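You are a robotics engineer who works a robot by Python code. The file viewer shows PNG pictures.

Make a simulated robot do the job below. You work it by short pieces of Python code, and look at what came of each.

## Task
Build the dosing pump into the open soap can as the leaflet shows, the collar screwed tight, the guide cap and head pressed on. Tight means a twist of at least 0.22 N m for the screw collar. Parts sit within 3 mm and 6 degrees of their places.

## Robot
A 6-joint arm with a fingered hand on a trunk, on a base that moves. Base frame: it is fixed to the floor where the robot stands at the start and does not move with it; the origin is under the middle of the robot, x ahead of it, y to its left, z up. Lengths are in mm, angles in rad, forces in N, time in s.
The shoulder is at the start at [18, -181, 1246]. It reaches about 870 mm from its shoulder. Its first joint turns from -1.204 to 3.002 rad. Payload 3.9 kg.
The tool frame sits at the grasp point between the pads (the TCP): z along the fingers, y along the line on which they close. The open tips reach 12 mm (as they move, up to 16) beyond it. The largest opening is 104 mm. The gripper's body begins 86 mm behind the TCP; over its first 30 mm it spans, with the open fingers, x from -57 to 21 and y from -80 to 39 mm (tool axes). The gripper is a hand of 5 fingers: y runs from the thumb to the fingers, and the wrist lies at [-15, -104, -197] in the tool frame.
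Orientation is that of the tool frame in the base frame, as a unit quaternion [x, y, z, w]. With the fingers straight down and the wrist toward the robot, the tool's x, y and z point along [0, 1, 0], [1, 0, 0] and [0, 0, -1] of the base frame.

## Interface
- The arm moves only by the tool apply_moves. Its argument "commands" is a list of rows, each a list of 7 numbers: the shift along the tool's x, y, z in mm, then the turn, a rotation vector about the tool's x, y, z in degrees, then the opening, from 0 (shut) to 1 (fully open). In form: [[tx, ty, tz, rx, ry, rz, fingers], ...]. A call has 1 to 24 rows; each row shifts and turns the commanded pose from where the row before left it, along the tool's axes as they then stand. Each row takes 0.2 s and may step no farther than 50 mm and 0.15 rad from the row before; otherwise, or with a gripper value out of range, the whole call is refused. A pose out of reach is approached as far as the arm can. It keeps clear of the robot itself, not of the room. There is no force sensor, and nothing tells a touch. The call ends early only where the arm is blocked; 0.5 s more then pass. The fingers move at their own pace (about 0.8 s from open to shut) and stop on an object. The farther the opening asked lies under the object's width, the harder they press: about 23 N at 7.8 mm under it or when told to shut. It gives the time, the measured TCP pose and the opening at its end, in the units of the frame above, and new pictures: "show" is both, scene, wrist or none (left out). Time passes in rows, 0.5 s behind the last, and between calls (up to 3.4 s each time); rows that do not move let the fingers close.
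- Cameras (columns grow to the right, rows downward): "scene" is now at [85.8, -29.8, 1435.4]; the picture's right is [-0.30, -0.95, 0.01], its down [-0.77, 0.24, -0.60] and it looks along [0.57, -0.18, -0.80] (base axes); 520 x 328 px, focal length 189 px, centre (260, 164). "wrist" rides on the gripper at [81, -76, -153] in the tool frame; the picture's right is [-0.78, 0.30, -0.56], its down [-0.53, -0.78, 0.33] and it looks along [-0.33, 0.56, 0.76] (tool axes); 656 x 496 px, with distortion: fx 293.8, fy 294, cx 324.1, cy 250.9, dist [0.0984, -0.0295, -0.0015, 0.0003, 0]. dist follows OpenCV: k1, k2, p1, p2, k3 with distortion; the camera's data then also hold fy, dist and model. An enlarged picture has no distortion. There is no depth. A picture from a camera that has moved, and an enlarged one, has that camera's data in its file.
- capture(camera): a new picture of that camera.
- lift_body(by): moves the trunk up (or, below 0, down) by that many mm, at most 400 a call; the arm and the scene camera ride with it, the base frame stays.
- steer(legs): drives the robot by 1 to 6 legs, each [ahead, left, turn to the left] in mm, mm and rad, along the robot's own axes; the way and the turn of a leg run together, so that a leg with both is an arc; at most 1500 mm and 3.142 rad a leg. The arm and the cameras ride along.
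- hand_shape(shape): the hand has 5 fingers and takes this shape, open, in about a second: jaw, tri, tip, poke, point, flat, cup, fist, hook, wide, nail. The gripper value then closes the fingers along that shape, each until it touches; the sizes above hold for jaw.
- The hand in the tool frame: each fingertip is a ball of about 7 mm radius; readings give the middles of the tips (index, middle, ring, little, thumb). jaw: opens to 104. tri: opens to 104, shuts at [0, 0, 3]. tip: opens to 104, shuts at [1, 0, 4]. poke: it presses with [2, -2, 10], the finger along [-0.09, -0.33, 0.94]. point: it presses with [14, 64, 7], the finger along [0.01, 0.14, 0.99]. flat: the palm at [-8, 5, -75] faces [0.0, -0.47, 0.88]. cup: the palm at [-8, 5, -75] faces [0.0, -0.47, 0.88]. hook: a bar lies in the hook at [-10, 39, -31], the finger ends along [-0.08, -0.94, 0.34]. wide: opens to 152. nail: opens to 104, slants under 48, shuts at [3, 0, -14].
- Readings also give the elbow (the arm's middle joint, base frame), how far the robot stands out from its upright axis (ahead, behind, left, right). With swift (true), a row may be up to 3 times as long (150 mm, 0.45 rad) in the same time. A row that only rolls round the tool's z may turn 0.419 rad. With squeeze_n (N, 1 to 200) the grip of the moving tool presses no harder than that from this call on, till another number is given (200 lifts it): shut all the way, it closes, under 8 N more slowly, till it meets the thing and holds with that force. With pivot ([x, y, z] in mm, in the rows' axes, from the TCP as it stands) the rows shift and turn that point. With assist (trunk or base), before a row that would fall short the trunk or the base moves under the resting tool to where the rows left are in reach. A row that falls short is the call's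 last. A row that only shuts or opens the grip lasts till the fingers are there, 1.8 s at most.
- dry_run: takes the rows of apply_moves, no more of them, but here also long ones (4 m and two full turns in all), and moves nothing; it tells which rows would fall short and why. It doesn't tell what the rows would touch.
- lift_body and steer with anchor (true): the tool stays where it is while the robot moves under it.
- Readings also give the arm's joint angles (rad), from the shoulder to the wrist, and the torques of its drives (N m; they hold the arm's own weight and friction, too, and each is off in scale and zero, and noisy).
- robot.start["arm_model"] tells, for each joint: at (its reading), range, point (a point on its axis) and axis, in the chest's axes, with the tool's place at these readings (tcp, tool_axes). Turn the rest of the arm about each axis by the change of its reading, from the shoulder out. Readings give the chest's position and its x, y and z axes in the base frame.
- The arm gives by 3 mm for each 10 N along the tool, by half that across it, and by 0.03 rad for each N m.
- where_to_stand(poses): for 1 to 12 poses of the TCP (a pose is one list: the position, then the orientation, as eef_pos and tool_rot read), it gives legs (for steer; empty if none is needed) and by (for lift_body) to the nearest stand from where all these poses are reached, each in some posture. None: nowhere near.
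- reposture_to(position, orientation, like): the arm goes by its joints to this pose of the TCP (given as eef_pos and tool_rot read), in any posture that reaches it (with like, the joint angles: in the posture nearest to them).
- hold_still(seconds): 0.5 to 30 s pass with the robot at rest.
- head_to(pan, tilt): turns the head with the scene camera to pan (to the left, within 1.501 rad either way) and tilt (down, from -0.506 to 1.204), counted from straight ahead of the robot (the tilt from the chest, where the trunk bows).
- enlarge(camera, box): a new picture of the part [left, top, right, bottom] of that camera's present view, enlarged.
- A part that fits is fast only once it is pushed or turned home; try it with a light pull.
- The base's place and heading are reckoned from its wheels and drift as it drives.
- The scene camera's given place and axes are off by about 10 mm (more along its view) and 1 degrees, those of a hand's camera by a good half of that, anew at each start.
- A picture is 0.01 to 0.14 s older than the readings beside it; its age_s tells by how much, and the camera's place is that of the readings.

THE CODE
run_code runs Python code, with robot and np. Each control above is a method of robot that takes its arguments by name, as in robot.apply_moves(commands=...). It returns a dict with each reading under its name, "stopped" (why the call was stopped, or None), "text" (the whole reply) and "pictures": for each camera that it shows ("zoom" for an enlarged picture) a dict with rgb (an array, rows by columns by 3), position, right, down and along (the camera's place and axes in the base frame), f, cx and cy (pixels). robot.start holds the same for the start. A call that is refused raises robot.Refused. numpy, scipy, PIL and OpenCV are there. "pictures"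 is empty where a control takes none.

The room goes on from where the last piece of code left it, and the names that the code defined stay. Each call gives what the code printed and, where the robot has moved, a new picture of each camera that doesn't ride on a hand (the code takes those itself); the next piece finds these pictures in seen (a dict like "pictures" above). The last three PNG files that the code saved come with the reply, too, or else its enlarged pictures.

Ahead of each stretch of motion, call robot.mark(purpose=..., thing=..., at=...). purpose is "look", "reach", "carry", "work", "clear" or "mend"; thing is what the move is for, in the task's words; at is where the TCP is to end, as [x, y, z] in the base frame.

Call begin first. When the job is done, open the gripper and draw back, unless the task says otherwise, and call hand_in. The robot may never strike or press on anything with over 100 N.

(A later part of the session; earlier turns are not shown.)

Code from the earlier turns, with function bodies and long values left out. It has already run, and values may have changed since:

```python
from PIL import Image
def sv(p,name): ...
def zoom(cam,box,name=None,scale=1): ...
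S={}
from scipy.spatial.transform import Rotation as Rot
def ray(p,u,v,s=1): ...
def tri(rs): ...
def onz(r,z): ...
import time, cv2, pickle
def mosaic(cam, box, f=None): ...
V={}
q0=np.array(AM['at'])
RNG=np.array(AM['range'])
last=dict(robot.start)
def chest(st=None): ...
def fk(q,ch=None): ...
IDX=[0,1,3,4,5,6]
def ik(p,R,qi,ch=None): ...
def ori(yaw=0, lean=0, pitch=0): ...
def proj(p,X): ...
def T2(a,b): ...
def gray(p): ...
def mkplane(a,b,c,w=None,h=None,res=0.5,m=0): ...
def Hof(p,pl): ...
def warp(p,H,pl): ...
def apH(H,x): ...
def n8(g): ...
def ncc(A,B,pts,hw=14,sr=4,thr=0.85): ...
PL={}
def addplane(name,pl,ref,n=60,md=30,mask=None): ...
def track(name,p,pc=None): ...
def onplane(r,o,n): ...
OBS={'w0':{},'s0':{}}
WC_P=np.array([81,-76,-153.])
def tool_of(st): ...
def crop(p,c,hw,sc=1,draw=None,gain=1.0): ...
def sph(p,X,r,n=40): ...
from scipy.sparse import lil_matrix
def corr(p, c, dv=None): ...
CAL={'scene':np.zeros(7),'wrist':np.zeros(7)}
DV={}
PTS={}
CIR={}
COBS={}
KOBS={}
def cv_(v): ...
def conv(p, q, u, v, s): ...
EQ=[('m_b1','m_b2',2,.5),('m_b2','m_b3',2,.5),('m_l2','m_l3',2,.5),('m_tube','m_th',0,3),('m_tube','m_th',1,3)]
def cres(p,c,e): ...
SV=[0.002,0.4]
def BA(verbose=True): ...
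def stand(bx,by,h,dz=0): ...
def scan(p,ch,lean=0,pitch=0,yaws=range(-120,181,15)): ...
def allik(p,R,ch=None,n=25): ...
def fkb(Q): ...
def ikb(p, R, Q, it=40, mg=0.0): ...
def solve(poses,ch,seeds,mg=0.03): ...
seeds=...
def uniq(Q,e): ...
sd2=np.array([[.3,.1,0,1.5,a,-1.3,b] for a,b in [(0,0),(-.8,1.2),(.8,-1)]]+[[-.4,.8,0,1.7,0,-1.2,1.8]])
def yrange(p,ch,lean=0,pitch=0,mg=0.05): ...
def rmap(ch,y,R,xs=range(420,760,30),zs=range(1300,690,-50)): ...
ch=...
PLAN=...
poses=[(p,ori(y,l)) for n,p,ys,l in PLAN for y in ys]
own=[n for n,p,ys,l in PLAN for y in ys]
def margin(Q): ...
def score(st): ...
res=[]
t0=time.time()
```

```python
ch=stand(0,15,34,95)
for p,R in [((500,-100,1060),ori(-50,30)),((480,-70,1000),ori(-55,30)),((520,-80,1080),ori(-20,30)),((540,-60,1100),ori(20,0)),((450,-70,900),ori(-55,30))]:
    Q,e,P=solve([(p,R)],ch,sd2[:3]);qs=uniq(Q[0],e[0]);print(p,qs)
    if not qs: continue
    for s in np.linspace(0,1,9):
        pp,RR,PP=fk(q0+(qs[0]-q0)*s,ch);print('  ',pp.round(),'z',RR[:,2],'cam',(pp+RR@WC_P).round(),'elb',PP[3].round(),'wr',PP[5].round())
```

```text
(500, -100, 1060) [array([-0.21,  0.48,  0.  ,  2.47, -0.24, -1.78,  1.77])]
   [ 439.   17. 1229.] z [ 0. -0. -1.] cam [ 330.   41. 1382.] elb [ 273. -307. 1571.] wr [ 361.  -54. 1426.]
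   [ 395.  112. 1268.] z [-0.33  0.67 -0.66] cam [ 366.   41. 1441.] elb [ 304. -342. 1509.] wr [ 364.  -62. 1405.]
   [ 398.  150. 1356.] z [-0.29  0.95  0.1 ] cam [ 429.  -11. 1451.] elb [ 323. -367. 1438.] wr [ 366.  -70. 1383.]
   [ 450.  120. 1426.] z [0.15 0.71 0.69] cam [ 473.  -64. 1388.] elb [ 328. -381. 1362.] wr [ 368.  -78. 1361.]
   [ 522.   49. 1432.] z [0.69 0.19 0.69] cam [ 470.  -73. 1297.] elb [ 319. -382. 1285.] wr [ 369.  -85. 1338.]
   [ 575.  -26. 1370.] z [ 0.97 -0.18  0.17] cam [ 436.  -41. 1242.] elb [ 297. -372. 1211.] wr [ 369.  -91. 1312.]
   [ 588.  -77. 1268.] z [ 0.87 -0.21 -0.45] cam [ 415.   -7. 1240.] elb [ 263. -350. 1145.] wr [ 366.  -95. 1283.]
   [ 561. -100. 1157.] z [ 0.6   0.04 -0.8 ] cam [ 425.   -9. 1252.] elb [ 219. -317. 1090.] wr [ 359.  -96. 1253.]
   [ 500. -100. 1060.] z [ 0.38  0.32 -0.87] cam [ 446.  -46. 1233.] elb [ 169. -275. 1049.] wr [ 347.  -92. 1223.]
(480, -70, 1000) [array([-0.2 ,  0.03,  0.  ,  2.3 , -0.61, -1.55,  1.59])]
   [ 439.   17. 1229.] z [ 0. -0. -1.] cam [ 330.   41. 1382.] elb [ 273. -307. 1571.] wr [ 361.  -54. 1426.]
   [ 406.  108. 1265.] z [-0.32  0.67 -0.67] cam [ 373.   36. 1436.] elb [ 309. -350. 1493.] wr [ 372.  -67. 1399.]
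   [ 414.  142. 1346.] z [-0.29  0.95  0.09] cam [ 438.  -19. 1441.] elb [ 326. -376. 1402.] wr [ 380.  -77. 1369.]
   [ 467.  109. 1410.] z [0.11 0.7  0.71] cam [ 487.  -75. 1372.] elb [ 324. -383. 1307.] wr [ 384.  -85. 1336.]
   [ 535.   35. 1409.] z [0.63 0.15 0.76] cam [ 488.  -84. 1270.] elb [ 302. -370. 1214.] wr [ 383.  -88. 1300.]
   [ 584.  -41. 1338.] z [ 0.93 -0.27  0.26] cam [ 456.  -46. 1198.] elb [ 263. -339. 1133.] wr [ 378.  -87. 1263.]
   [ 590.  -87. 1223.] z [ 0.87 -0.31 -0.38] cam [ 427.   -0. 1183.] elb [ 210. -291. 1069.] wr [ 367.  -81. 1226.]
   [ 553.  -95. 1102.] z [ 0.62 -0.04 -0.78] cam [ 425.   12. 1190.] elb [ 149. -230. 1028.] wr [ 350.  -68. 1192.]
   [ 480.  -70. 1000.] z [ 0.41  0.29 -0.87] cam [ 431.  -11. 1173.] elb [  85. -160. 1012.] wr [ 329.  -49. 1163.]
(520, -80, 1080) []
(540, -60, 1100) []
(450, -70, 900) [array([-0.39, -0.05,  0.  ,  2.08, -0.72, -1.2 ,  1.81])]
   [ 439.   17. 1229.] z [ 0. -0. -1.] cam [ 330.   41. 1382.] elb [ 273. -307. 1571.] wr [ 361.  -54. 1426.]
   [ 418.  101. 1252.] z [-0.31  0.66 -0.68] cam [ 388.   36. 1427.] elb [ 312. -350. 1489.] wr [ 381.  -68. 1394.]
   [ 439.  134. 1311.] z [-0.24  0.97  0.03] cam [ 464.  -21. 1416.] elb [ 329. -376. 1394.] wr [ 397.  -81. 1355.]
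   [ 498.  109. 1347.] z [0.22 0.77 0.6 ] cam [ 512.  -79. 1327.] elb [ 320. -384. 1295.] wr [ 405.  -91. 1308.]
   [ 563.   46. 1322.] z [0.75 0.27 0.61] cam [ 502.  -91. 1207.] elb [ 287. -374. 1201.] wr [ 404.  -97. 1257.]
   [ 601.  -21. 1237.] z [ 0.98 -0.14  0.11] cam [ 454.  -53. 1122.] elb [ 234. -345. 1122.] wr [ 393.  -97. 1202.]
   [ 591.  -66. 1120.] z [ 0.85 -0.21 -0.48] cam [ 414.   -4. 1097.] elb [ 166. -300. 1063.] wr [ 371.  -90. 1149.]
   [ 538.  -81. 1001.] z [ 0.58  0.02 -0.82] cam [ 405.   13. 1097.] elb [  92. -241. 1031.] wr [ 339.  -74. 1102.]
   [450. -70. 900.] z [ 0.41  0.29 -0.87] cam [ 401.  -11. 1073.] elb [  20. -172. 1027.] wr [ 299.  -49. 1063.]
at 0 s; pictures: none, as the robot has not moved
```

```python
HP=np.array([[24,74,11],[-58,74,11],[24,-68,11],[-20,-68,11],[105,-76,-153],[81,-100,-175],[24,60,-70],[-58,60,-70]],float)
def pathinfo(qa,qb,ch,n=21):
    Q=qa+np.linspace(0,1,n)[:,None]*(qb-qa);pp,RR,P,A=fkb(Q);Rch,pch=ch
    pp=pp@Rch.T+pch;H=np.einsum('nij,kj->nki',Rch@RR,HP)+pp[:,None]
    a,b=pp[0],pp[-1];t=np.clip((pp-a)@(b-a)/((b-a)@(b-a)+1e-9),0,1)
    dev=np.linalg.norm(pp-a-t[:,None]*(b-a),axis=1).max()
    return dev,H[...,1].max(),H[...,0].max(),min(a[2],b[2])-pp[:,2].min(),(P@Rch.T+pch)[:,3,1].min(),H[...,2].min()
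cands=[((x,y,z),(yw,l,pt)) for x in (420,470,520,570) for y in (-330,-260,-190,-120,-50) for z in (900,1000,1100) for yw in (-60,-30,0,30,60,90) for l in (0,30) for pt in (0,30)]
Q,e,P=solve([(p,ori(*o)) for p,o in cands],ch,sd2[[0,2,3]],0.1)
out=[]
for c,a,b in zip(cands,Q,e):
    for q in uniq(a,b):
        if q[5]<-0.3 and q[1]<1.3: out.append((pathinfo(q0,q,ch),c,q))
out.sort(key=lambda r:r[0][0])
for o in out[:25]: print(np.round(o[0]),o[1],o[2])
print()
for o in [o for o in out if o[1][1][0]<=0][:10]: print(np.round(o[0]),o[1],o[2])
```

```text
[ 113.  159.  570.    0. -394.  856.] ((420, -120, 900), (0, 0, 30)) [-0.76  0.28  0.    2.01 -1.17 -0.67  1.65]
[ 113.  164.  570.    0. -387.  856.] ((420, -50, 900), (0, 0, 30)) [-0.61 -0.04  0.    1.99 -1.2  -0.58  1.35]
[ 114.  151.  576.    0. -391.  852.] ((420, -50, 900), (0, 30, 30)) [-0.71  0.26  0.    1.92 -1.41 -0.45  2.36]
[ 114.  173.  565.    0. -417.  956.] ((470, -50, 1000), (30, 0, 30)) [-0.81  0.96  0.    2.23 -0.76 -0.59  1.63]
[ 116.  172.  615.    0. -403.  956.] ((520, -50, 1000), (30, 0, 30)) [-0.64  0.93  0.    2.14 -0.54 -0.52  1.43]
[ 117.  126.  572.    0. -431.  856.] ((420, -120, 900), (30, 0, 30)) [-0.98  0.96  0.    1.89 -1.57 -0.53  2.49]
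[ 119.  172.  533.    0. -417.  956.] ((420, -50, 1000), (30, 0, 30)) [-0.9   0.8   0.    2.32 -0.85 -0.58  1.53]
[ 121.  178.  535.    0. -392.  952.] ((420, -50, 1000), (0, 30, 30)) [-0.76  0.21  0.    2.31 -0.89 -0.58  1.7 ]
[ 121.  149.  573.    0. -415.  856.] ((420, -190, 900), (0, 0, 30)) [-0.96  0.65  0.    1.98 -1.19 -0.8   2.09]
[ 121.  142.  580.    0. -407.  852.] ((420, -120, 900), (0, 30, 30)) [-0.88  0.59  0.    1.89 -1.47 -0.6   2.75]
[ 123.  173.  570.    0. -427.  889.] ((420, -120, 900), (30, 0, 0)) [-0.9   1.05  0.    2.24 -0.03 -0.71  1.14]
[ 123.  178.  559.    0. -409.  952.] ((420, -190, 1000), (-30, 30, 30)) [-0.95  0.53  0.    2.3  -1.01 -1.19  2.34]
[ 123.  176.  598.    0. -398.  861.] ((420, -120, 900), (-30, 30, 0)) [-0.79  0.47  0.    2.21 -0.42 -0.88  1.93]
[ 123.  180.  582.    0. -390.  952.] ((470, -50, 1000), (0, 30, 30)) [-0.64  0.36  0.    2.24 -0.76 -0.67  1.72]
[ 124.  124.  602.    0. -423.  856.] ((470, -120, 900), (30, 0, 30)) [-0.86  1.01  0.    1.81 -1.54 -0.45  2.53]
[ 125.  165.  662.    0. -419.  952.] ((570, -120, 1000), (0, 30, 30)) [-0.81  1.23  0.    1.96 -0.81 -0.8   2.71]
[ 126.  181.  553.    0. -389.  952.] ((420, -120, 1000), (-30, 30, 30)) [-0.7   0.01  0.    2.28 -1.15 -0.95  1.9 ]
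[ 127.  152.  605.    0. -389.  852.] ((470, -50, 900), (0, 30, 30)) [-0.59  0.32  0.    1.85 -1.22 -0.45  2.23]
[ 127.  181.  600.    0. -407.  952.] ((470, -190, 1000), (-30, 30, 30)) [-0.84  0.68  0.    2.24 -0.86 -1.25  2.34]
[ 130.  141.  606.    0. -401.  852.] ((470, -120, 900), (0, 30, 30)) [-0.76  0.65  0.    1.82 -1.34 -0.56  2.7 ]
[ 130.  181.  541.    0. -398.  956.] ((420, -120, 1000), (0, 0, 30)) [-0.82  0.36  0.    2.38 -0.88 -0.88  1.33]
[ 130.  178.  602.    0. -394.  861.] ((420, -50, 900), (0, 30, 0)) [-0.68  0.54  0.    2.22  0.03 -0.7   1.28]
[ 131.  179.  627.    0. -388.  952.] ((520, -50, 1000), (0, 30, 30)) [-0.51  0.48  0.    2.15 -0.64 -0.71  1.72]
[ 131.  159.  609.    0. -390.  856.] ((470, -120, 900), (0, 0, 30)) [-0.64  0.36  0.    1.96 -1.01 -0.69  1.57]
[ 131.  174.  603.    0. -411.  861.] ((420, -50, 900), (30, 30, 0)) [-0.71  0.99  0.    2.16  0.72 -0.42  0.76]

[ 113.  159.  570.    0. -394.  856.] ((420, -120, 900), (0, 0, 30)) [-0.76  0.28  0.    2.01 -1.17 -0.67  1.65]
[ 113.  164.  570.    0. -387.  856.] ((420, -50, 900), (0, 0, 30)) [-0.61 -0.04  0.    1.99 -1.2  -0.58  1.35]
[ 114.  151.  576.    0. -391.  852.] ((420, -50, 900), (0, 30, 30)) [-0.71  0.26  0.    1.92 -1.41 -0.45  2.36]
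[ 121.  178.  535.    0. -392.  952.] ((420, -50, 1000), (0, 30, 30)) [-0.76  0.21  0.    2.31 -0.89 -0.58  1.7 ]
[ 121.  149.  573.    0. -415.  856.] ((420, -190, 900), (0, 0, 30)) [-0.96  0.65  0.    1.98 -1.19 -0.8   2.09]
[ 121.  142.  580.    0. -407.  852.] ((420, -120, 900), (0, 30, 30)) [-0.88  0.59  0.    1.89 -1.47 -0.6   2.75]
[ 123.  178.  559.    0. -409.  952.] ((420, -190, 1000), (-30, 30, 30)) [-0.95  0.53  0.    2.3  -1.01 -1.19  2.34]
[ 123.  176.  598.    0. -398.  861.] ((420, -120, 900), (-30, 30, 0)) [-0.79  0.47  0.    2.21 -0.42 -0.88  1.93]
[ 123.  180.  582.    0. -390.  952.] ((470, -50, 1000), (0, 30, 30)) [-0.64  0.36  0.    2.24 -0.76 -0.67  1.72]
[ 125.  165.  662.    0. -419.  952.] ((570, -120, 1000), (0, 30, 30)) [-0.81  1.23  0.    1.96 -0.81 -0.8   2.71]
at 0 s; pictures: none, as the robot has not moved
```

```python
def upd(r):
    global last
    if 'eef_pos' in r: last={k:v for k,v in r.items() if k!='pictures'}
    return r
robot.mark(purpose='reach',thing='gasket',at=[506,-56,716])
r=upd(robot.hand_shape(shape='tip'));print(r['text'])
r=upd(robot.lift_body(by=95));print(r['text'])
ST={'s0':dict(robot.start),'w0':dict(robot.start)}
V['s1']=mosaic('scene',[170,85,350,235]);V['w1']=mosaic('wrist',[10,10,440,450],f=1176.);ST['s1']=ST['w1']=last
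sv(V['s1'],'z1.png');Image.fromarray(V['w1']['rgb']).resize((V['w1']['rgb'].shape[1]*2//3,V['w1']['rgb'].shape[0]*2//3)).save('z2.png')
```

```text
time_s: 0.9
eef_pos: [365.1, -246.0, 1131.4]
tool_rot: [0.707, 0.707, 0.002, -0.001]
finger_gap: 103.3
shape: tip
fingertips: [[1.0, 58.6, 2.7], [-8.7, -2.7, -43.6], [-24.9, -8.3, -49.7], [-37.6, -7.9, -56.1], [0.6, -58.9, 1.0]]
joint angles: [0.042, 2.339, 0.0, 2.264, -1.484, 0.62, -2.231]
joint torques: [6.71, 10.38, -0.19, -5.29, 0.35, -0.7, -0.16]
elbow: [45.2, -419.9, 1473.6]
trunk travel left (down, up): [-350.0, 107.0]
robot x, y, heading: [-0.1, 0.2, -0.003]
stands out: [432.0, 284.0, 284.0, 504.0]
chest position: [-20.9, -4.2, 1246.4]
chest axes: [[0.9995, 0.0001, -0.0318], [0.0, 1.0, 0.0032], [0.0318, -0.0032, 0.9995]]
head pan, tilt: [-0.302, 0.901]
time_s: 2.7
eef_pos: [364.2, -246.6, 1225.6]
tool_rot: [0.707, 0.708, 0.001, -0.002]
finger_gap: 104.1
shape: tip
fingertips: [[1.1, 58.5, 1.5], [-8.7, -2.8, -47.0], [-25.0, -7.2, -55.0], [-36.4, -8.1, -61.4], [0.1, -59.7, 2.8]]
joint angles: [-0.026, 2.372, 0.0, 2.244, -1.475, 0.578, -2.229]
joint torques: [7.25, 9.67, -0.19, -5.24, 0.36, -0.52, -0.18]
elbow: [46.8, -412.8, 1580.9]
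trunk travel left (down, up): [-445.0, 12.0]
robot x, y, heading: [-0.1, 0.2, -0.003]
stands out: [431.0, 284.0, 284.0, 496.0]
chest position: [-28.6, -4.1, 1341.7]
chest axes: [[1.0, 0.0, -0.0009], [0.0, 1.0, 0.0032], [0.0009, -0.0032, 1.0]]
head pan, tilt: [-0.302, 0.901]
at 3 s; pictures: scene, z1.png, z2.png
```

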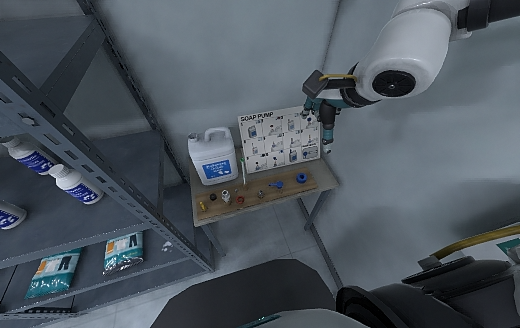

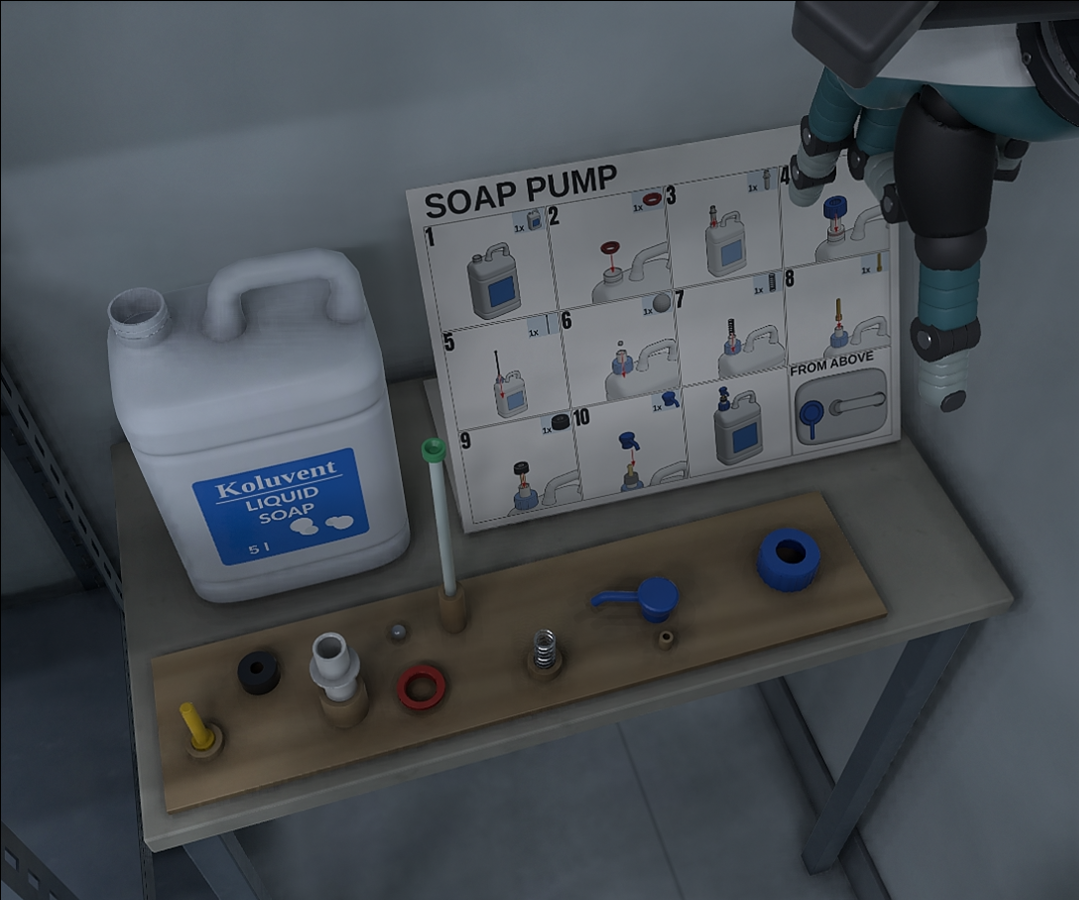

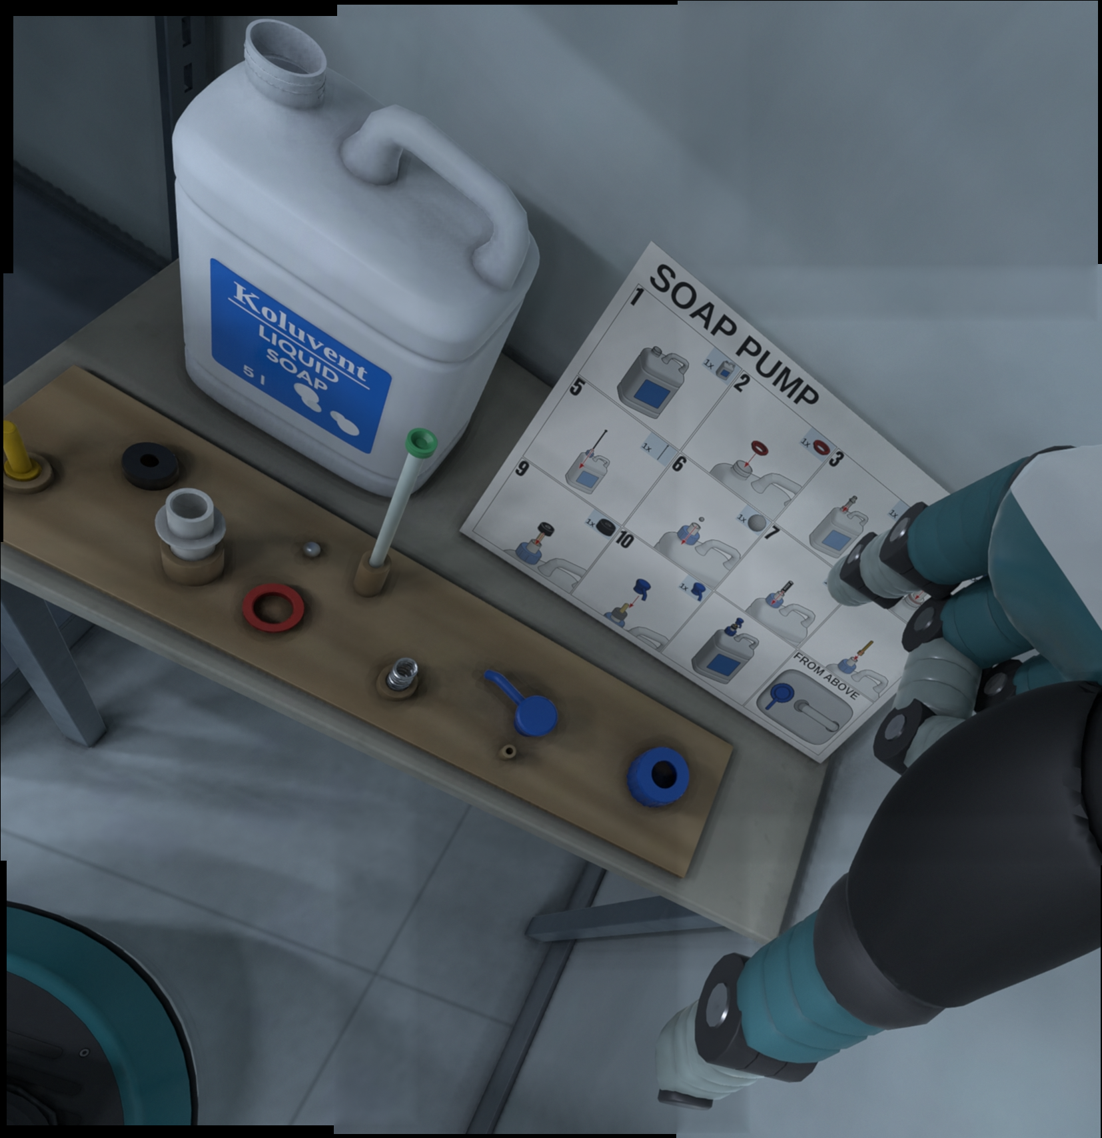

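```python
def circ(c,n=60,a0=0,a1=360):
    t=np.radians(np.linspace(a0,a1,n,endpoint=(a1-a0<360)));return c[:3]+c[3]*np.c_[np.cos(t),np.sin(t),0*t]
def addview(v,planes=('L','K')):
    OBS.setdefault(v,{});COBS.setdefault(v,{})
    for k in planes:
        pl=PL[k]
        ids=[i for i in range(len(pl['pts'])) if f'{k}{i}' in PTS]
        X=np.array([PTS[f'{k}{i}'] for i in ids]);p=cv_(v)
        ok=((X-p['position'])@p['along']>30)
        if ok.sum()<8: continue
        H,_=cv2.findHomography(pl['pts'][ids][ok].astype(float),proj(p,X[ok]),0)
        B=warp(p,H,pl);A=cv2.GaussianBlur(pl['A'],(0,0),1.0)
        o=ncc(A,cv2.GaussianBlur(B,(0,0),1.0),pl['pts'],sr=12,thr=0.8)
        if len(o)<5: print(v,k,'few',len(o));continue
        a=pl['pts'][list(o)].astype(float);b=np.array(list(o.values()))
        G,inl=cv2.estimateAffine2D(a,b,ransacReprojThreshold=1.5)
        H=H@np.vstack([G,[0,0,1]]);o=ncc(A,cv2.GaussianBlur(warp(p,H,pl),(0,0),1.0),pl['pts'],sr=3)
        OBS[v].update({f'{k}{i}':apH(H,x[None])[0] for i,x in o.items()});print(v,k,len(o))
addview('s1');addview('w1')
OBS['w1']['m_neck']=np.array([286,46.5])*1.5;OBS['s1']['m_neck']=np.array([137.,308]);OBS['s0']['m_neck']=np.array([83.,191])
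OBS['w1']['m_pist']=np.array([8,426.])*1.5;OBS['s1']['m_pist']=np.array([186.,707]);OBS['s0']['m_pist']=conv(S['a'],V['s0'],143,441,2)
for k,a,b in [('b1',(153,657),(76,366)),('b2',(821,492),(734,746)),('b3',(887,613),(685,878))]:
    OBS['s1']['m_'+k]=np.array(a,float);OBS['w1']['m_'+k]=np.array(b,float)*1.5+.25
BA(2)
p=zoom('scene',[285,95,330,160],'z1.png',2)
```

```text
s1 L 60
s1 K 25
w1 L 59
w1 K 25
scene [-0.36 -0.54 -1.17 -2.45 -0.97 11.12  0.1 ] +- [0.28 0.29 0.34 2.86 2.45 3.6  0.26]
wrist [-0.12  0.39  0.05 -1.22 -0.86  7.11 -0.18] +- [0.3  0.25 0.33 1.22 1.35 2.88 0.25]
s0 [-0.01  0.01 -0.    0.04  0.1   0.03] rms 0.37 103 {}
w0 [ 0.04  0.07  0.01  0.03 -0.11  0.  ] rms 0.21 101 {}
s1 [ 0.01 -0.02 -0.01 -0.05 -0.11 -0.01] rms 0.26 90 {}
w1 [-0.05 -0.05 -0.   -0.04  0.11  0.02] rms 0.26 89 {}
m_cap [555.78  63.96 725.07] [3.56 2.99 4.77]
m_hous [510.72   2.38 805.35] [3.02 2.43 4.02]
m_ball [562.4  -50.19 715.43] [3.35 2.61 5.15]
m_gask [505.8  -57.52 721.61] [3.05 2.45 4.82]
m_spring [ 501.82 -157.42  755.96] [2.85 2.15 4.85]
m_head [ 522.43 -258.73  743.34] [3.15 2.38 5.63]
m_post [ 492.04 -256.1   727.61] [2.95 2.33 5.49]
m_collar [ 533.55 -380.39  739.24] [3.73 3.3  6.61]
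m_tube [560.67 -96.25 940.07] [2.85 1.98 3.4 ]
m_th [562.18 -96.77 757.88] [3.04 2.37 4.82]
m_b1 [596.4  145.52 709.21] [3.96 3.48 4.6 ]
m_b2 [ 604.35 -446.28  709.19] [3.33 3.35 4.61]
m_b3 [ 471.63 -447.2   709.25] [2.9  3.19 4.62]
m_l1 [ 795.91 -129.73  967.14] [4.93 3.03 4.31]
m_l2 [ 651.11 -127.1   704.04] [4.05 2.76 6.1 ]
m_l3 [ 642.55 -548.45  704.  ] [4.46 4.66 6.11]
m_neck [695.97  75.1  989.49] [3.74 2.91 3.44]
m_pist [511.2  112.26 769.57] [3.48 2.92 4.16]
at 3 s; pictures: z1.png
```

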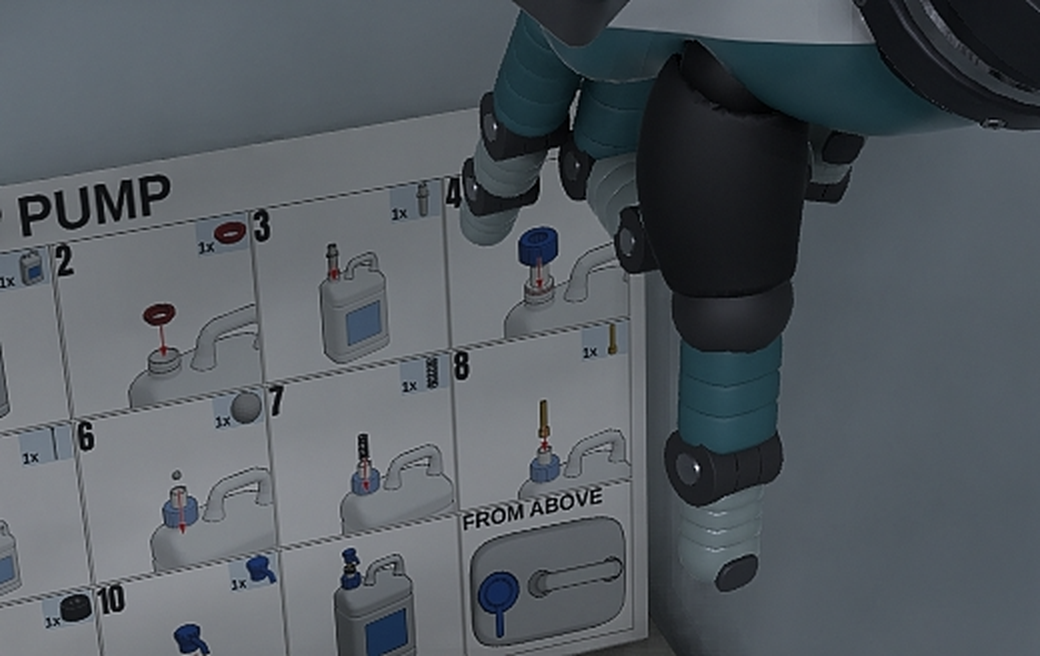

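```python
CH1=chest(last)
def stand(bx,by,h,dz=0):
    Rch,pch=CH1;Rz=Rot.from_euler('z',h,degrees=True).as_matrix()
    return Rz@Rch,Rz@pch+[bx,by,dz]
for st in [(0,0,32),(0,0,35),(10,0,33),(15,10,33),(20,0,35),(10,15,34)]:
    s=score(st);print(st,[(k,round(float(x),2)) for k,x in sorted(s.items(),key=lambda a:a[1])[:6]])
    ch=stand(*st)
    for p,o in [((430,-110,900),(-30,30,0)),((430,-100,900),(-40,30,10))]:
        Q,e,P=solve([(p,ori(*o))],ch,sd2[:3]);qs=uniq(Q[0],e[0]);print('    ',qs[0],np.round(pathinfo(np.array(last['joint angles']),qs[0],ch)))
```

```text
(0, 0, 32) [('nk90', 0.17), ('hup', 0.25), ('hd2', 0.3), ('nk-30', 0.38), ('tn', 0.38), ('gask', 0.38)]
     [-0.62  0.27  0.    2.18 -0.35 -0.94  1.62] [ 131.  142.  618.    0. -419.  861.]
     [-0.53 -0.05  0.    2.06 -0.84 -0.94  1.75] [ 139.  135.  613.    0. -416.  870.]
(0, 0, 35) [('hd2', 0.29), ('hup', 0.31), ('nk90', 0.33), ('tube', 0.34), ('hn', 0.4), ('tn', 0.4)]
     [-0.69  0.34  0.    2.19 -0.39 -0.94  1.76] [ 125.  164.  613.    0. -407.  861.]
     [-0.57 -0.    0.    2.08 -0.84 -0.98  1.83] [ 137.  160.  614.    0. -401.  870.]
(10, 0, 33) [('hup', 0.26), ('hd2', 0.27), ('nk90', 0.37), ('tn', 0.38), ('tube', 0.38), ('gask', 0.38)]
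     [-0.67  0.27  0.    2.2  -0.39 -0.93  1.66] [ 127.  150.  618.    0. -415.  861.]
     [-0.57 -0.06  0.    2.08 -0.86 -0.94  1.78] [ 133.  144.  615.    0. -411.  870.]
(15, 10, 33) [('hd2', 0.26), ('hup', 0.27), ('tube', 0.31), ('hn', 0.37), ('tn', 0.38), ('gask', 0.39)]
     [-0.71  0.32  0.    2.21 -0.39 -0.91  1.72] [ 123.  159.  617.    0. -407.  861.]
     [-0.6  -0.03  0.    2.09 -0.85 -0.93  1.8 ] [ 129.  154.  616.    0. -402.  870.]
(20, 0, 35) [('hd2', 0.26), ('tube', 0.29), ('hup', 0.29), ('hn', 0.35), ('gask', 0.39), ('tn', 0.39)]
     [-0.74  0.29  0.    2.22 -0.44 -0.91  1.74] [ 122.  164.  616.    0. -408.  861.]
     [-0.62 -0.06  0.    2.1  -0.89 -0.94  1.84] [ 126.  160.  618.    0. -401.  870.]
(10, 15, 34) [('hd2', 0.26), ('hup', 0.31), ('tube', 0.31), ('hn', 0.37), ('tn', 0.39), ('cn', 0.41)]
     [-0.74  0.39  0.    2.2  -0.4  -0.9   1.81] [ 121.  171.  612.    0. -399.  861.]
     [-0.61  0.02  0.    2.1  -0.83 -0.96  1.85] [ 130.  167.  615.    0. -392.  870.]
at 3 s; pictures: none, as the robot has not moved
```

```python
r=upd(robot.steer(legs=[[5,0,0.593]]));print(r['text'])
r=upd(robot.head_to(pan=-0.66,tilt=0.85));print(r['text'])
```

```text
time_s: 4.8
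eef_pos: [445.2, -9.8, 1227.4]
tool_rot: [0.478, 0.878, 0.001, -0.001]
finger_gap: 104.1
shape: tip
fingertips: [[1.1, 58.5, 1.5], [-8.7, -2.8, -47.0], [-25.0, -7.2, -55.0], [-36.4, -8.1, -61.4], [0.1, -59.7, 2.8]]
joint angles: [-0.024, 2.372, 0.0, 2.241, -1.47, 0.579, -2.234]
joint torques: [7.44, 9.53, -0.15, -4.95, 0.33, -0.75, -0.06]
elbow: [267.2, -319.4, 1579.0]
trunk travel left (down, up): [-445.0, 12.0]
robot x, y, heading: [2.4, 0.8, 0.572]
stands out: [431.0, 315.0, 290.0, 496.0]
chest position: [-19.5, -19.6, 1341.5]
chest axes: [[0.8404, 0.5419, -0.0005], [-0.5419, 0.8404, 0.0032], [0.0022, -0.0025, 1.0]]
head pan, tilt: [-0.302, 0.901]
time_s: 6.1
eef_pos: [445.3, -9.7, 1227.5]
tool_rot: [0.478, 0.878, 0.001, -0.001]
finger_gap: 104.1
shape: tip
fingertips: [[1.1, 58.5, 1.5], [-8.7, -2.8, -47.0], [-25.0, -7.2, -55.0], [-36.4, -8.1, -61.4], [0.1, -59.7, 2.8]]
joint angles: [-0.024, 2.374, 0.0, 2.243, -1.468, 0.579, -2.234]
joint torques: [7.24, 9.4, -0.15, -5.2, 0.32, -0.57, -0.15]
elbow: [266.2, -317.7, 1580.8]
trunk travel left (down, up): [-445.0, 12.0]
robot x, y, heading: [2.4, 0.8, 0.572]
stands out: [432.0, 315.0, 290.0, 495.0]
chest position: [-19.3, -19.3, 1341.5]
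chest axes: [[0.8407, 0.5414, -0.0007], [-0.5414, 0.8407, 0.0031], [0.0023, -0.0022, 1.0]]
head pan, tilt: [-0.661, 0.85]
at 6 s; pictures: scene
```

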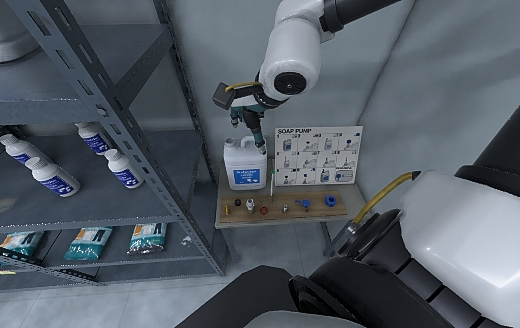

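```python
def box_of(cam,Xs,pad=8):
    p=robot.capture(camera=cam)['pictures'][cam];pc=corr(p,CAL[cam])
    u=proj(pc,np.atleast_2d(Xs))
    if cam=='wrist':
        n=(u-[p['cx'],p['cy']])/p['f'];r2=np.minimum((n**2).sum(1),2.2)[:,None]
        u=n*(1+0.0984*r2-0.0295*r2**2)*p['f']+[p['cx'],p['cy']]
    H,W=p['rgb'].shape[:2]
    return [max(0,u[:,0].min()-pad),max(0,u[:,1].min()-pad),min(W,u[:,0].max()+pad),min(H,u[:,1].max()+pad)],p
def snap(name,cam,Xs,pad=8,f=None):
    b,p=box_of(cam,Xs,pad);V[name]=mosaic(cam,b,f);ST[name]=last;V[name]['raw']=p['rgb'];return V[name]
ALL=[PTS[k] for k in ['m_b1','m_b2','m_b3','m_l1','m_l3','m_neck','m_pist']]+[[470,146,709],[790,-550,967]]
snap('s2','scene',ALL);snap('w2','wrist',ALL,f=1176.)
def show(v,name,maxw=1100,gain=1.0,draw=None):
    im=np.clip(V[v]['rgb']*gain,0,255).astype(np.uint8);s=min(1,maxw/max(im.shape[:2]))
    im=cv2.resize(im,None,fx=s,fy=s,interpolation=cv2.INTER_AREA)
    for pts,col in (draw or []):
        for u in np.atleast_2d(pts): cv2.circle(im,(int(u[0]*s*16),int(u[1]*s*16)),18,col,-1,cv2.LINE_AA,4)
    Image.fromarray(im).save(name);print(v,'scale',s)
show('s2','z1.png');show('w2','z2.png')
```

```text
s2 scale 1
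w2 scale 0.7367716008037508
at 6 s; pictures: z1.png, z2.png
```

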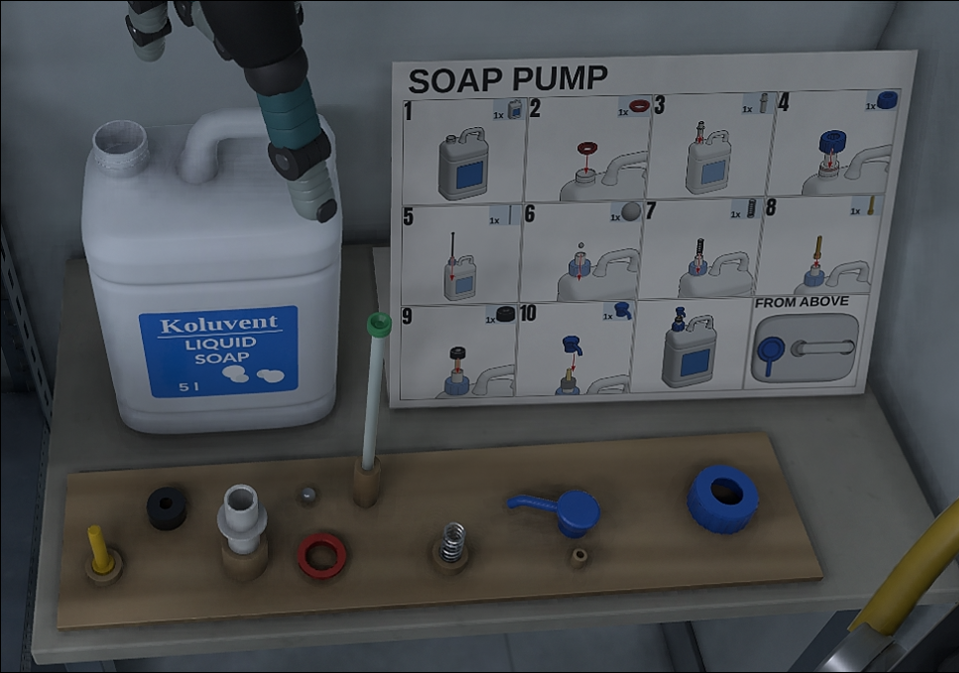

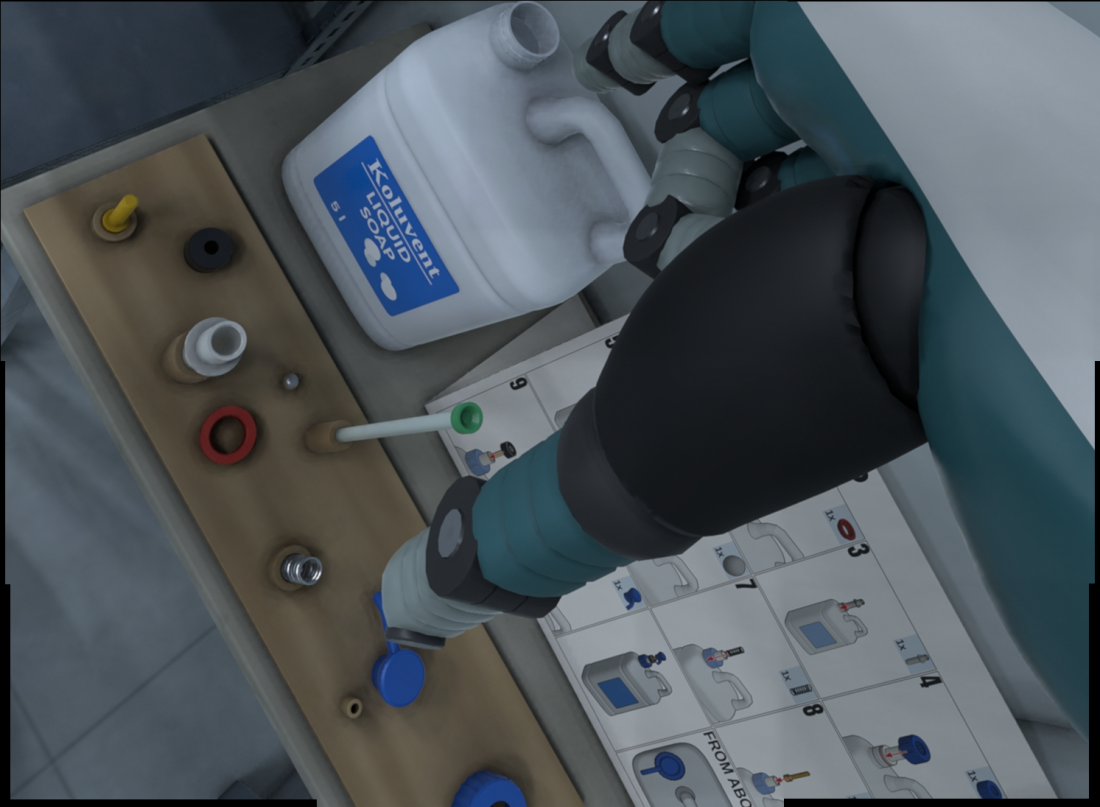

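```python
import inspect
G0=np.zeros(3);PRE={'s0','w0','s1','w1'}
def gtr(p,g):
    Rz=Rot.from_euler('z',g[2]).as_matrix();q=dict(p)
    for k in('right','down','along'): q[k]=Rz@p[k]
    q['position']=Rz@p['position']+[g[0],g[1],0];return q
def cv_(v):
    p=corr(V[v],CAL[V[v]['cam']],DV.get(v));return gtr(p,G0) if v in PRE else p
from scipy.optimize._numdiff import approx_derivative,group_columns
COAX=[]
def BA(verbose=1):
    global G0
    views=[v for v in V if v in OBS or v in COBS]
    for v in views: OBS.setdefault(v,{});COBS.setdefault(v,{})
    cnt={}
    for v in views:
        for k in OBS[v]: cnt.setdefault(k,[]).append(v)
    pk=[k for k in cnt if len(cnt[k])>1]
    for k in pk:
        if k not in PTS: PTS[k]=tri([ray(cv_(v),*OBS[v][k]) for v in cnt[k]])[0]
    ck=[k for k in CIR if sum(k in COBS[v] for v in views)>1]
    ix={};x=[];sc=[]
    def add(k,val,s): ix[k]=slice(len(x),len(x)+len(val));x.extend(val);sc.extend(s)
    for c in CAL: add(c,CAL[c],[.001]*3+[1]*3+[.001])
    add('G',G0,[1,1,.001])
    for v in views: add(('v',v),DV.get(v,np.zeros(6)),[.001]*3+[1]*3)
    for k in pk: add(k,PTS[k],[1]*3)
    for k in ck: add(('c',k),CIR[k],[1]*4)
    x=np.array(x);sc=np.array(sc)
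    vk={v:[k for k in OBS[v] if k in ix] for v in views}
    vi={v:np.array([np.arange(ix[k].start,ix[k].stop) for k in vk[v]],int).reshape(-1,3) for v in views}
    vo={v:np.array([OBS[v][k] for k in vk[v]]).reshape(-1,2) for v in views}
    vw={v:np.array([1.0 if k[:2]=='m_' else 0.4 for k in vk[v]]) for v in views}
    def f(x,deps=None,rep=None):
        out=[]
        def put(r,*ks):
            out.append(np.ravel(r))
            if deps is not None: deps.append((np.size(r),ks))
        put(x[ix['scene']]/np.array([.015]*3+[8,8,12,.003]),'scene');put(x[ix['wrist']]/np.array([.009]*3+[5,5,7,.003]),'wrist')
        put(x[ix['G']]/np.array([5,5,.02]),'G')
        for v in views:
            cam=V[v]['cam'];dv=x[ix[('v',v)]]
            put(dv/np.array([SV[0]]*3+[SV[1]]*3)/(1.5 if cam=='scene' else 1),('v',v))
            p=corr(V[v],x[ix[cam]],dv)
            for X,u,s in KOBS.get(v,[]):
                put((proj(p,X)-u)/p['f']*((X-p['position'])@p['along'])/s,cam,('v',v))
            if v in PRE: p=gtr(p,x[ix['G']])
            if len(vk[v]):
                r=(proj(p,x[vi[v]])-vo[v]);
                if rep is not None: rep[v]=np.sqrt((r**2).mean())
                r=r/vw[v][:,None]
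                if deps is None: put(r)
                else:
                    for k,rr in zip(vk[v],r): put(rr,cam,('v',v),k,'G')
            for k,e in COBS[v].items():
                if ('c',k) in ix:
                    r=cres(p,x[ix[('c',k)]],e)
                    if rep is not None: rep[v,k]=np.sqrt((r**2).mean())
                    put(r/(0.4*np.sqrt(len(e)/6)),cam,('v',v),('c',k),'G')
        for a,b,i,s in EQ:
            if a in ix and b in ix: put((x[ix[a]][i]-x[ix[b]][i])/s,a,b)
        return np.concatenate(out)
    deps=[];n=len(f(x,deps));J=lil_matrix((n,len(x)));i=0
    for m,ks in deps:
        for k in ks: J[i:i+m,ix[k]]=1
        i+=m
    J=J.tocsc();grp=group_columns(J)
    g=lambda y:f(y*sc);y=x/sc
    for it in range(14):
        r=g(y);Jm=approx_derivative(g,y,abs_step=1e-4,method='2-point',sparsity=(J,grp))
        w=1/np.sqrt(1+(r/2.5)**2) if it>1 else np.ones(len(r))
        Jw=Jm.multiply(w[:,None]).tocsr();Hs=(Jw.T@Jw).toarray()
        d=-np.linalg.solve(Hs+1e-6*np.eye(len(y)),Jw.T@(r*w));y=y+d
        if it>3 and np.abs(d).max()<0.01: break
    x=y*sc;sd=np.sqrt(np.diag(np.linalg.inv(Hs+1e-6*np.eye(len(y)))))*sc
    for c in CAL: CAL[c]=x[ix[c]]
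    G0=x[ix['G']]
    for v in views: DV[v]=x[ix[('v',v)]]
    for k in pk: PTS[k]=x[ix[k]]
    for k in ck: CIR[k]=x[ix[('c',k)]]
    rep={};f(x,None,rep)
    if verbose:
        u=np.array([57.3]*3+[1]*3+[100])
        for c in CAL: print(c,CAL[c]*u,'+-',sd[ix[c]]*u)
        print('G',G0*[1,1,57.3])
        for v in views[-(99 if verbose>1 else 5):]: print(v,DV[v]*u[:6],'rms',round(rep.get(v,0),2),len(vk[v]),{k[1]:round(float(e),1) for k,e in rep.items() if isinstance(k,tuple) and k[0]==v and e>0.7})
        for k in pk:
            if k[:2]=='m_' and verbose>1: print(k,PTS[k],sd[ix[k]])
        for k in ck: print(k,CIR[k],sd[ix[('c',k)]])
s_=0.7367716008037508
OBS['w2']={'m_b1':np.array([206,135.])/s_,'m_ball':np.array([290.5,381.5])/s_,'m_neck':np.array([534,29.])/s_,'m_l2':np.array([424,404.])/s_,'m_post':np.array([354,708.])/s_,'m_cap':np.array([211,247.5])/s_}
OBS['s2']={'m_b1':np.array([68,473.]),'m_b2':np.array([767,432.]),'m_b3':np.array([821,575.]),'m_neck':np.array([120,137.]),'m_ball':np.array([308.5,495.5])}
BA(0)
addview('s2');addview('w2');BA(2)
```

```text
s2 L 60
s2 K 25
w2 L 27
w2 K 25
scene [-0.16 -0.84 -1.1  -0.84  1.24  7.95  0.16] +- [0.21 0.21 0.25 2.07 1.82 3.13 0.23]
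wrist [ 0.28  0.3   0.18 -0.85  0.68  6.38 -0.35] +- [0.2  0.18 0.23 1.01 1.07 2.71 0.23]
G [-1.05  0.49 -0.48]
s0 [ 0.01  0.   -0.    0.08  0.15  0.32] rms 0.38 103 {}
w0 [ 0.02  0.07 -0.01 -0.06 -0.31  0.02] rms 0.29 101 {}
s1 [ 0.02 -0.01 -0.01  0.1  -0.17 -0.16] rms 0.27 90 {}
w1 [-0.09 -0.04 -0.02  0.11  0.16 -0.22] rms 0.24 89 {}
s2 [-0.04 -0.02 -0.03 -0.18  0.03 -0.13] rms 0.23 90 {}
w2 [ 0.08 -0.01  0.03 -0.06  0.14  0.21] rms 0.24 58 {}
m_cap [556.15  63.02 726.92] [2.92 1.63 4.29]
m_hous [510.64   1.33 806.36] [2.75 1.52 4.01]
m_ball [562.02 -51.56 717.14] [2.95 1.64 4.38]
m_gask [505.55 -58.41 722.5 ] [2.94 1.63 4.75]
m_spring [ 500.85 -158.71  756.39] [3.04 1.74 4.78]
m_head [ 520.87 -260.33  743.62] [3.51 2.26 5.49]
m_post [ 491.26 -257.71  725.85] [2.97 2.15 4.34]
m_collar [ 531.22 -382.28  739.26] [4.15 3.39 6.4 ]
m_tube [559.87 -98.45 940.89] [2.94 1.47 3.38]
m_th [561.59 -98.27 759.14] [3.11 1.68 4.66]
m_b1 [598.71 145.06 710.33] [3.14 1.88 4.33]
m_b2 [ 601.3  -448.14  710.3 ] [3.82 3.31 4.34]
m_b3 [ 468.49 -447.71  710.36] [3.44 3.21 4.35]
m_l1 [ 795.09 -133.56  969.69] [4.96 2.22 3.95]
m_l2 [ 650.69 -128.79  705.39] [3.41 1.98 4.77]
m_l3 [ 638.65 -550.21  705.36] [4.39 4.15 4.8 ]
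m_neck [697.66  73.14 991.18] [3.14 1.72 3.13]
m_pist [511.92 111.67 771.06] [2.81 1.66 4.13]
at 6 s; pictures: none, as the robot has not moved
```

```python
ch=chest(last);qa=np.array(last['joint angles'])
def tubeclear(qa,qb):
    Q=qa+np.linspace(0,1,61)[:,None]*(qb-qa);pp,RR,P,A=fkb(Q);Rch,pch=ch
    H=np.einsum('nij,kj->nki',Rch@RR,HP)+(pp@Rch.T+pch)[:,None]
    d=H-[560,-98.5,941];d[...,2]=np.maximum(d[...,2],0);return np.linalg.norm(d,axis=-1).min()
for p,o in [((430,-110,900),(-30,30,0)),((430,-100,900),(-40,30,10)),((430,-90,940),(-45,30,5)),((420,-80,900),(-50,30,5)),((440,-70,960),(-50,30,5)),((420,-80,950),(-40,30,5))]:
    Q,e,P=solve([(p,ori(*o))],ch,sd2[:3]);qs=uniq(Q[0],e[0])
    print(p,o,qs[0],np.round(pathinfo(qa,qs[0],ch)),round(tubeclear(qa,qs[0])))
for o in [(-50,30),(-60,30),(-70,30),(-70,40),(-60,20)]:
    Q,e,P=solve([((x,y,z),ori(*o)) for x,y,z in [(450,-70,820),(490,-60,760),(505,-58,718)]],ch,sd2[:2]);print(o,[uniq(a,b) for a,b in zip(Q,e)])
```

```text
(430, -110, 900) (-30, 30, 0) [-0.64  0.28  0.    2.19 -0.37 -0.94  1.65] [ 128.  148.  617.    0. -416.  861.] 22
(430, -100, 900) (-40, 30, 10) [-0.54 -0.05  0.    2.07 -0.84 -0.95  1.77] [ 138.  141.  614.    0. -412.  870.] 33
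(430, -90, 940) (-45, 30, 5) [-0.47 -0.12  0.    2.22 -0.74 -1.13  1.59] [ 145.  150.  607.    0. -411.  907.] 56
(420, -80, 900) (-50, 30, 5) [-0.48 -0.2   0.    2.06 -0.9  -1.05  1.76] [ 147.  142.  615.    0. -411.  867.] 36
(440, -70, 960) (-50, 30, 5) [-0.36 -0.24  0.    2.2  -0.85 -1.21  1.54] [ 159.  151.  610.    0. -410.  927.] 61
(420, -80, 950) (-40, 30, 5) [-0.5  -0.16  0.    2.28 -0.7  -1.09  1.46] [ 144.  152.  595.    0. -411.  917.] 65
(-50, 30) [[array([-0.38, -0.05,  0.  ,  1.78, -0.79, -0.94,  1.92])], [array([-0.23,  0.  ,  0.  ,  1.45, -0.84, -0.82,  2.1 ])], [array([-0.14,  0.03,  0.  ,  1.21, -0.94, -0.71,  2.26])]]
(-60, 30) [[array([-0.33, -0.11,  0.  ,  1.73, -0.89, -1.05,  2.06])], [array([-0.18, -0.04,  0.  ,  1.4 , -0.92, -0.95,  2.24])], [array([-0.09, -0.01,  0.  ,  1.16, -0.98, -0.85,  2.39])]]
(-70, 30) [[array([-0.27, -0.15,  0.  ,  1.67, -0.96, -1.18,  2.19])], [array([-0.12, -0.08,  0.  ,  1.34, -0.96, -1.08,  2.37])], [array([-0.03, -0.05,  0.  ,  1.09, -1.  , -0.99,  2.52])]]
(-70, 40) [[array([-0.34, -0.14,  0.  ,  1.64, -1.1 , -1.02,  2.45])], [array([-0.18, -0.07,  0.  ,  1.3 , -1.13, -0.95,  2.64])], [array([-0.08, -0.03,  0.  ,  1.04, -1.21, -0.88,  2.82])]]
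(-60, 20) [[array([-0.25, -0.12,  0.  ,  1.73, -0.81, -1.25,  1.87])], [array([-0.11, -0.05,  0.  ,  1.4 , -0.81, -1.12,  2.03])], [array([-0.03, -0.02,  0.  ,  1.17, -0.84, -1.01,  2.15])]]
at 6 s; pictures: none, as the robot has not moved
```

```python
p,R=(425,-85,950),ori(-42,30,5)
Q,e,P=solve([(p,R)],ch,sd2[:3]);qs=uniq(Q[0],e[0]);print(qs)
robot.mark(purpose='reach',thing='gasket',at=[505,-58,718])
try:
    r=upd(robot.reposture_to(position=list(map(float,p)),orientation=Rot.from_matrix(R).as_quat().tolist(),like=qs[0].tolist()));print(r['text'])
    r=robot.capture(camera='wrist');sv(r['pictures']['wrist'],'z1.png')
except robot.Refused as ex: print('refused',ex)
```

```text
[array([-0.49, -0.13,  0.  ,  2.27, -0.71, -1.12,  1.5 ])]
refused it found no way there; nothing moved
at 6 s; pictures: scene
```

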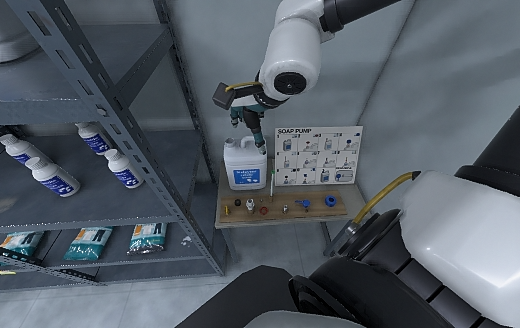

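```python
def P7(p,R): return list(map(float,p))+Rot.from_matrix(R).as_quat().tolist()
def rel(pa,Ra,pb,Rb,g): return (Ra.T@(np.array(pb,float)-pa)).tolist()+np.degrees(Rot.from_matrix(Ra.T@Rb).as_rotvec()).tolist()+[g]
pc,Rc=tool_of(last)
for p,o in [((425,-85,950),(-42,30,5)),((430,-110,900),(-30,30,0)),((505,-58,718),(-60,30,0)),((505,-58,718),(-70,30,0)),((511,112,765),(50,0,0)),((697,73,990),(30,0,0))]:
    R=ori(*o);Q,e,P=solve([(p,R)],ch,seeds);print(p,o,[q[IDX] for q in uniq(Q[0],e[0])])
    w=robot.where_to_stand(poses=[P7(p,R)]);print('   ',w['text'].replace('\n',' '))
    d=robot.dry_run(commands=[rel(pc,Rc,p,R,1)]);print('   ',d['text'])
```

```text
(425, -85, 950) (-42, 30, 5) [array([-0.49, -0.13,  2.27, -0.71, -1.12,  1.5 ])]
    legs: [[0.0, 75.0, 0.0]] by: 0.0
    would fall short: row 1 (row 1: joint 2 at its end (1 is at the shoulder); short by 229.0 mm and 1.117 rad; the last pose is in reach with the trunk moved by -400.0 mm; with assist the robot looks for a place from which the rows are in reach)
fingertips at the last pose, as now bent (base frame): [[467.0, -123.0, 953.0], [398.0, -102.0, 986.0], [383.0, -112.0, 985.0], [373.0, -120.0, 985.0], [382.0, -41.0, 944.0]]
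(430, -110, 900) (-30, 30, 0) [array([-0.64,  0.28,  2.19, -0.37, -0.94,  1.65])]
    legs: [] by: 0.0
    would fall short: row 1 (row 1: joint 4 at its end (1 is at the shoulder); short by 97.0 mm and 0.332 rad; another posture of the arm reaches the last pose; with assist the robot looks for a place from which the rows are in reach)
fingertips at the last pose, as now bent (base frame): [[480.0, -136.0, 899.0], [411.0, -134.0, 937.0], [398.0, -147.0, 935.0], [391.0, -158.0, 936.0], [377.0, -78.0, 899.0]]
(505, -58, 718) (-60, 30, 0) [array([-0.09, -0.01,  1.16, -0.98, -0.85,  2.39]), array([-0.12,  0.19,  1.48,  2.53,  1.03, -1.05])]
    legs: [] by: -100.0
    would fall short: row 1 (row 1: joint 2 at its end (1 is at the shoulder); short by 458.0 mm and 1.484 rad; another posture of the arm reaches the last pose; with assist the robot looks for a place from which the rows are in reach)
fingertips at the last pose, as now bent (base frame): [[534.0, -106.0, 717.0], [475.0, -70.0, 754.0], [458.0, -75.0, 753.0], [446.0, -81.0, 754.0], [475.0, -4.0, 716.0]]
(505, -58, 718) (-70, 30, 0) [array([-0.03, -0.05,  1.09, -1.  , -0.99,  2.52]), array([-0.06,  0.14,  1.43,  2.46,  1.16, -0.93])]
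    legs: [] by: -100.0
    would fall short: row 1 (row 1: joint 2 at its end (1 is at the shoulder); short by 463.0 mm and 1.676 rad; another posture of the arm reaches the last pose; with assist the robot looks for a place from which the rows are in reach)
fingertips at the last pose, as now bent (base frame): [[525.0, -111.0, 717.0], [473.0, -65.0, 754.0], [455.0, -67.0, 753.0], [443.0, -70.0, 754.0], [484.0, 0.0, 716.0]]
(511, 112, 765) (50, 0, 0) [array([ 0.16, -0.04,  1.37,  0.19, -0.91, -0.37]), array([ 0.17,  0.22,  1.21, -2.6 ,  0.8 ,  2.61])]
    legs: [] by: -100.0
    would fall short: row 1 (row 1: joint 2 at its end (1 is at the shoulder); short by 422.0 mm and 0.262 rad; another posture of the arm reaches the last pose; with assist the robot looks for a place from which the rows are in reach)
fingertips at the last pose, as now bent (base frame): [[546.0, 158.0, 763.0], [515.0, 105.0, 812.0], [524.0, 92.0, 820.0], [532.0, 84.0, 827.0], [471.0, 67.0, 763.0]]
(697, 73, 990) (30, 0, 0) [array([ 0.64,  0.19,  1.31,  0.16, -1.31, -0.  ])]
    legs: [] by: -100.0
    would fall short: row 1 (row 1: joint 2 at its end (1 is at the shoulder); short by 223.0 mm and 0.035 rad; another posture of the arm reaches the last pose; with assist the robot looks for a place from which the rows are in reach)
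fingertips at the last pose, as now bent (base frame): [[746.0, 105.0, 988.0], [698.0, 66.0, 1037.0], [702.0, 50.0, 1045.0], [707.0, 40.0, 1052.0], [644.0, 45.0, 988.0]]
at 6 s; pictures: scene
```

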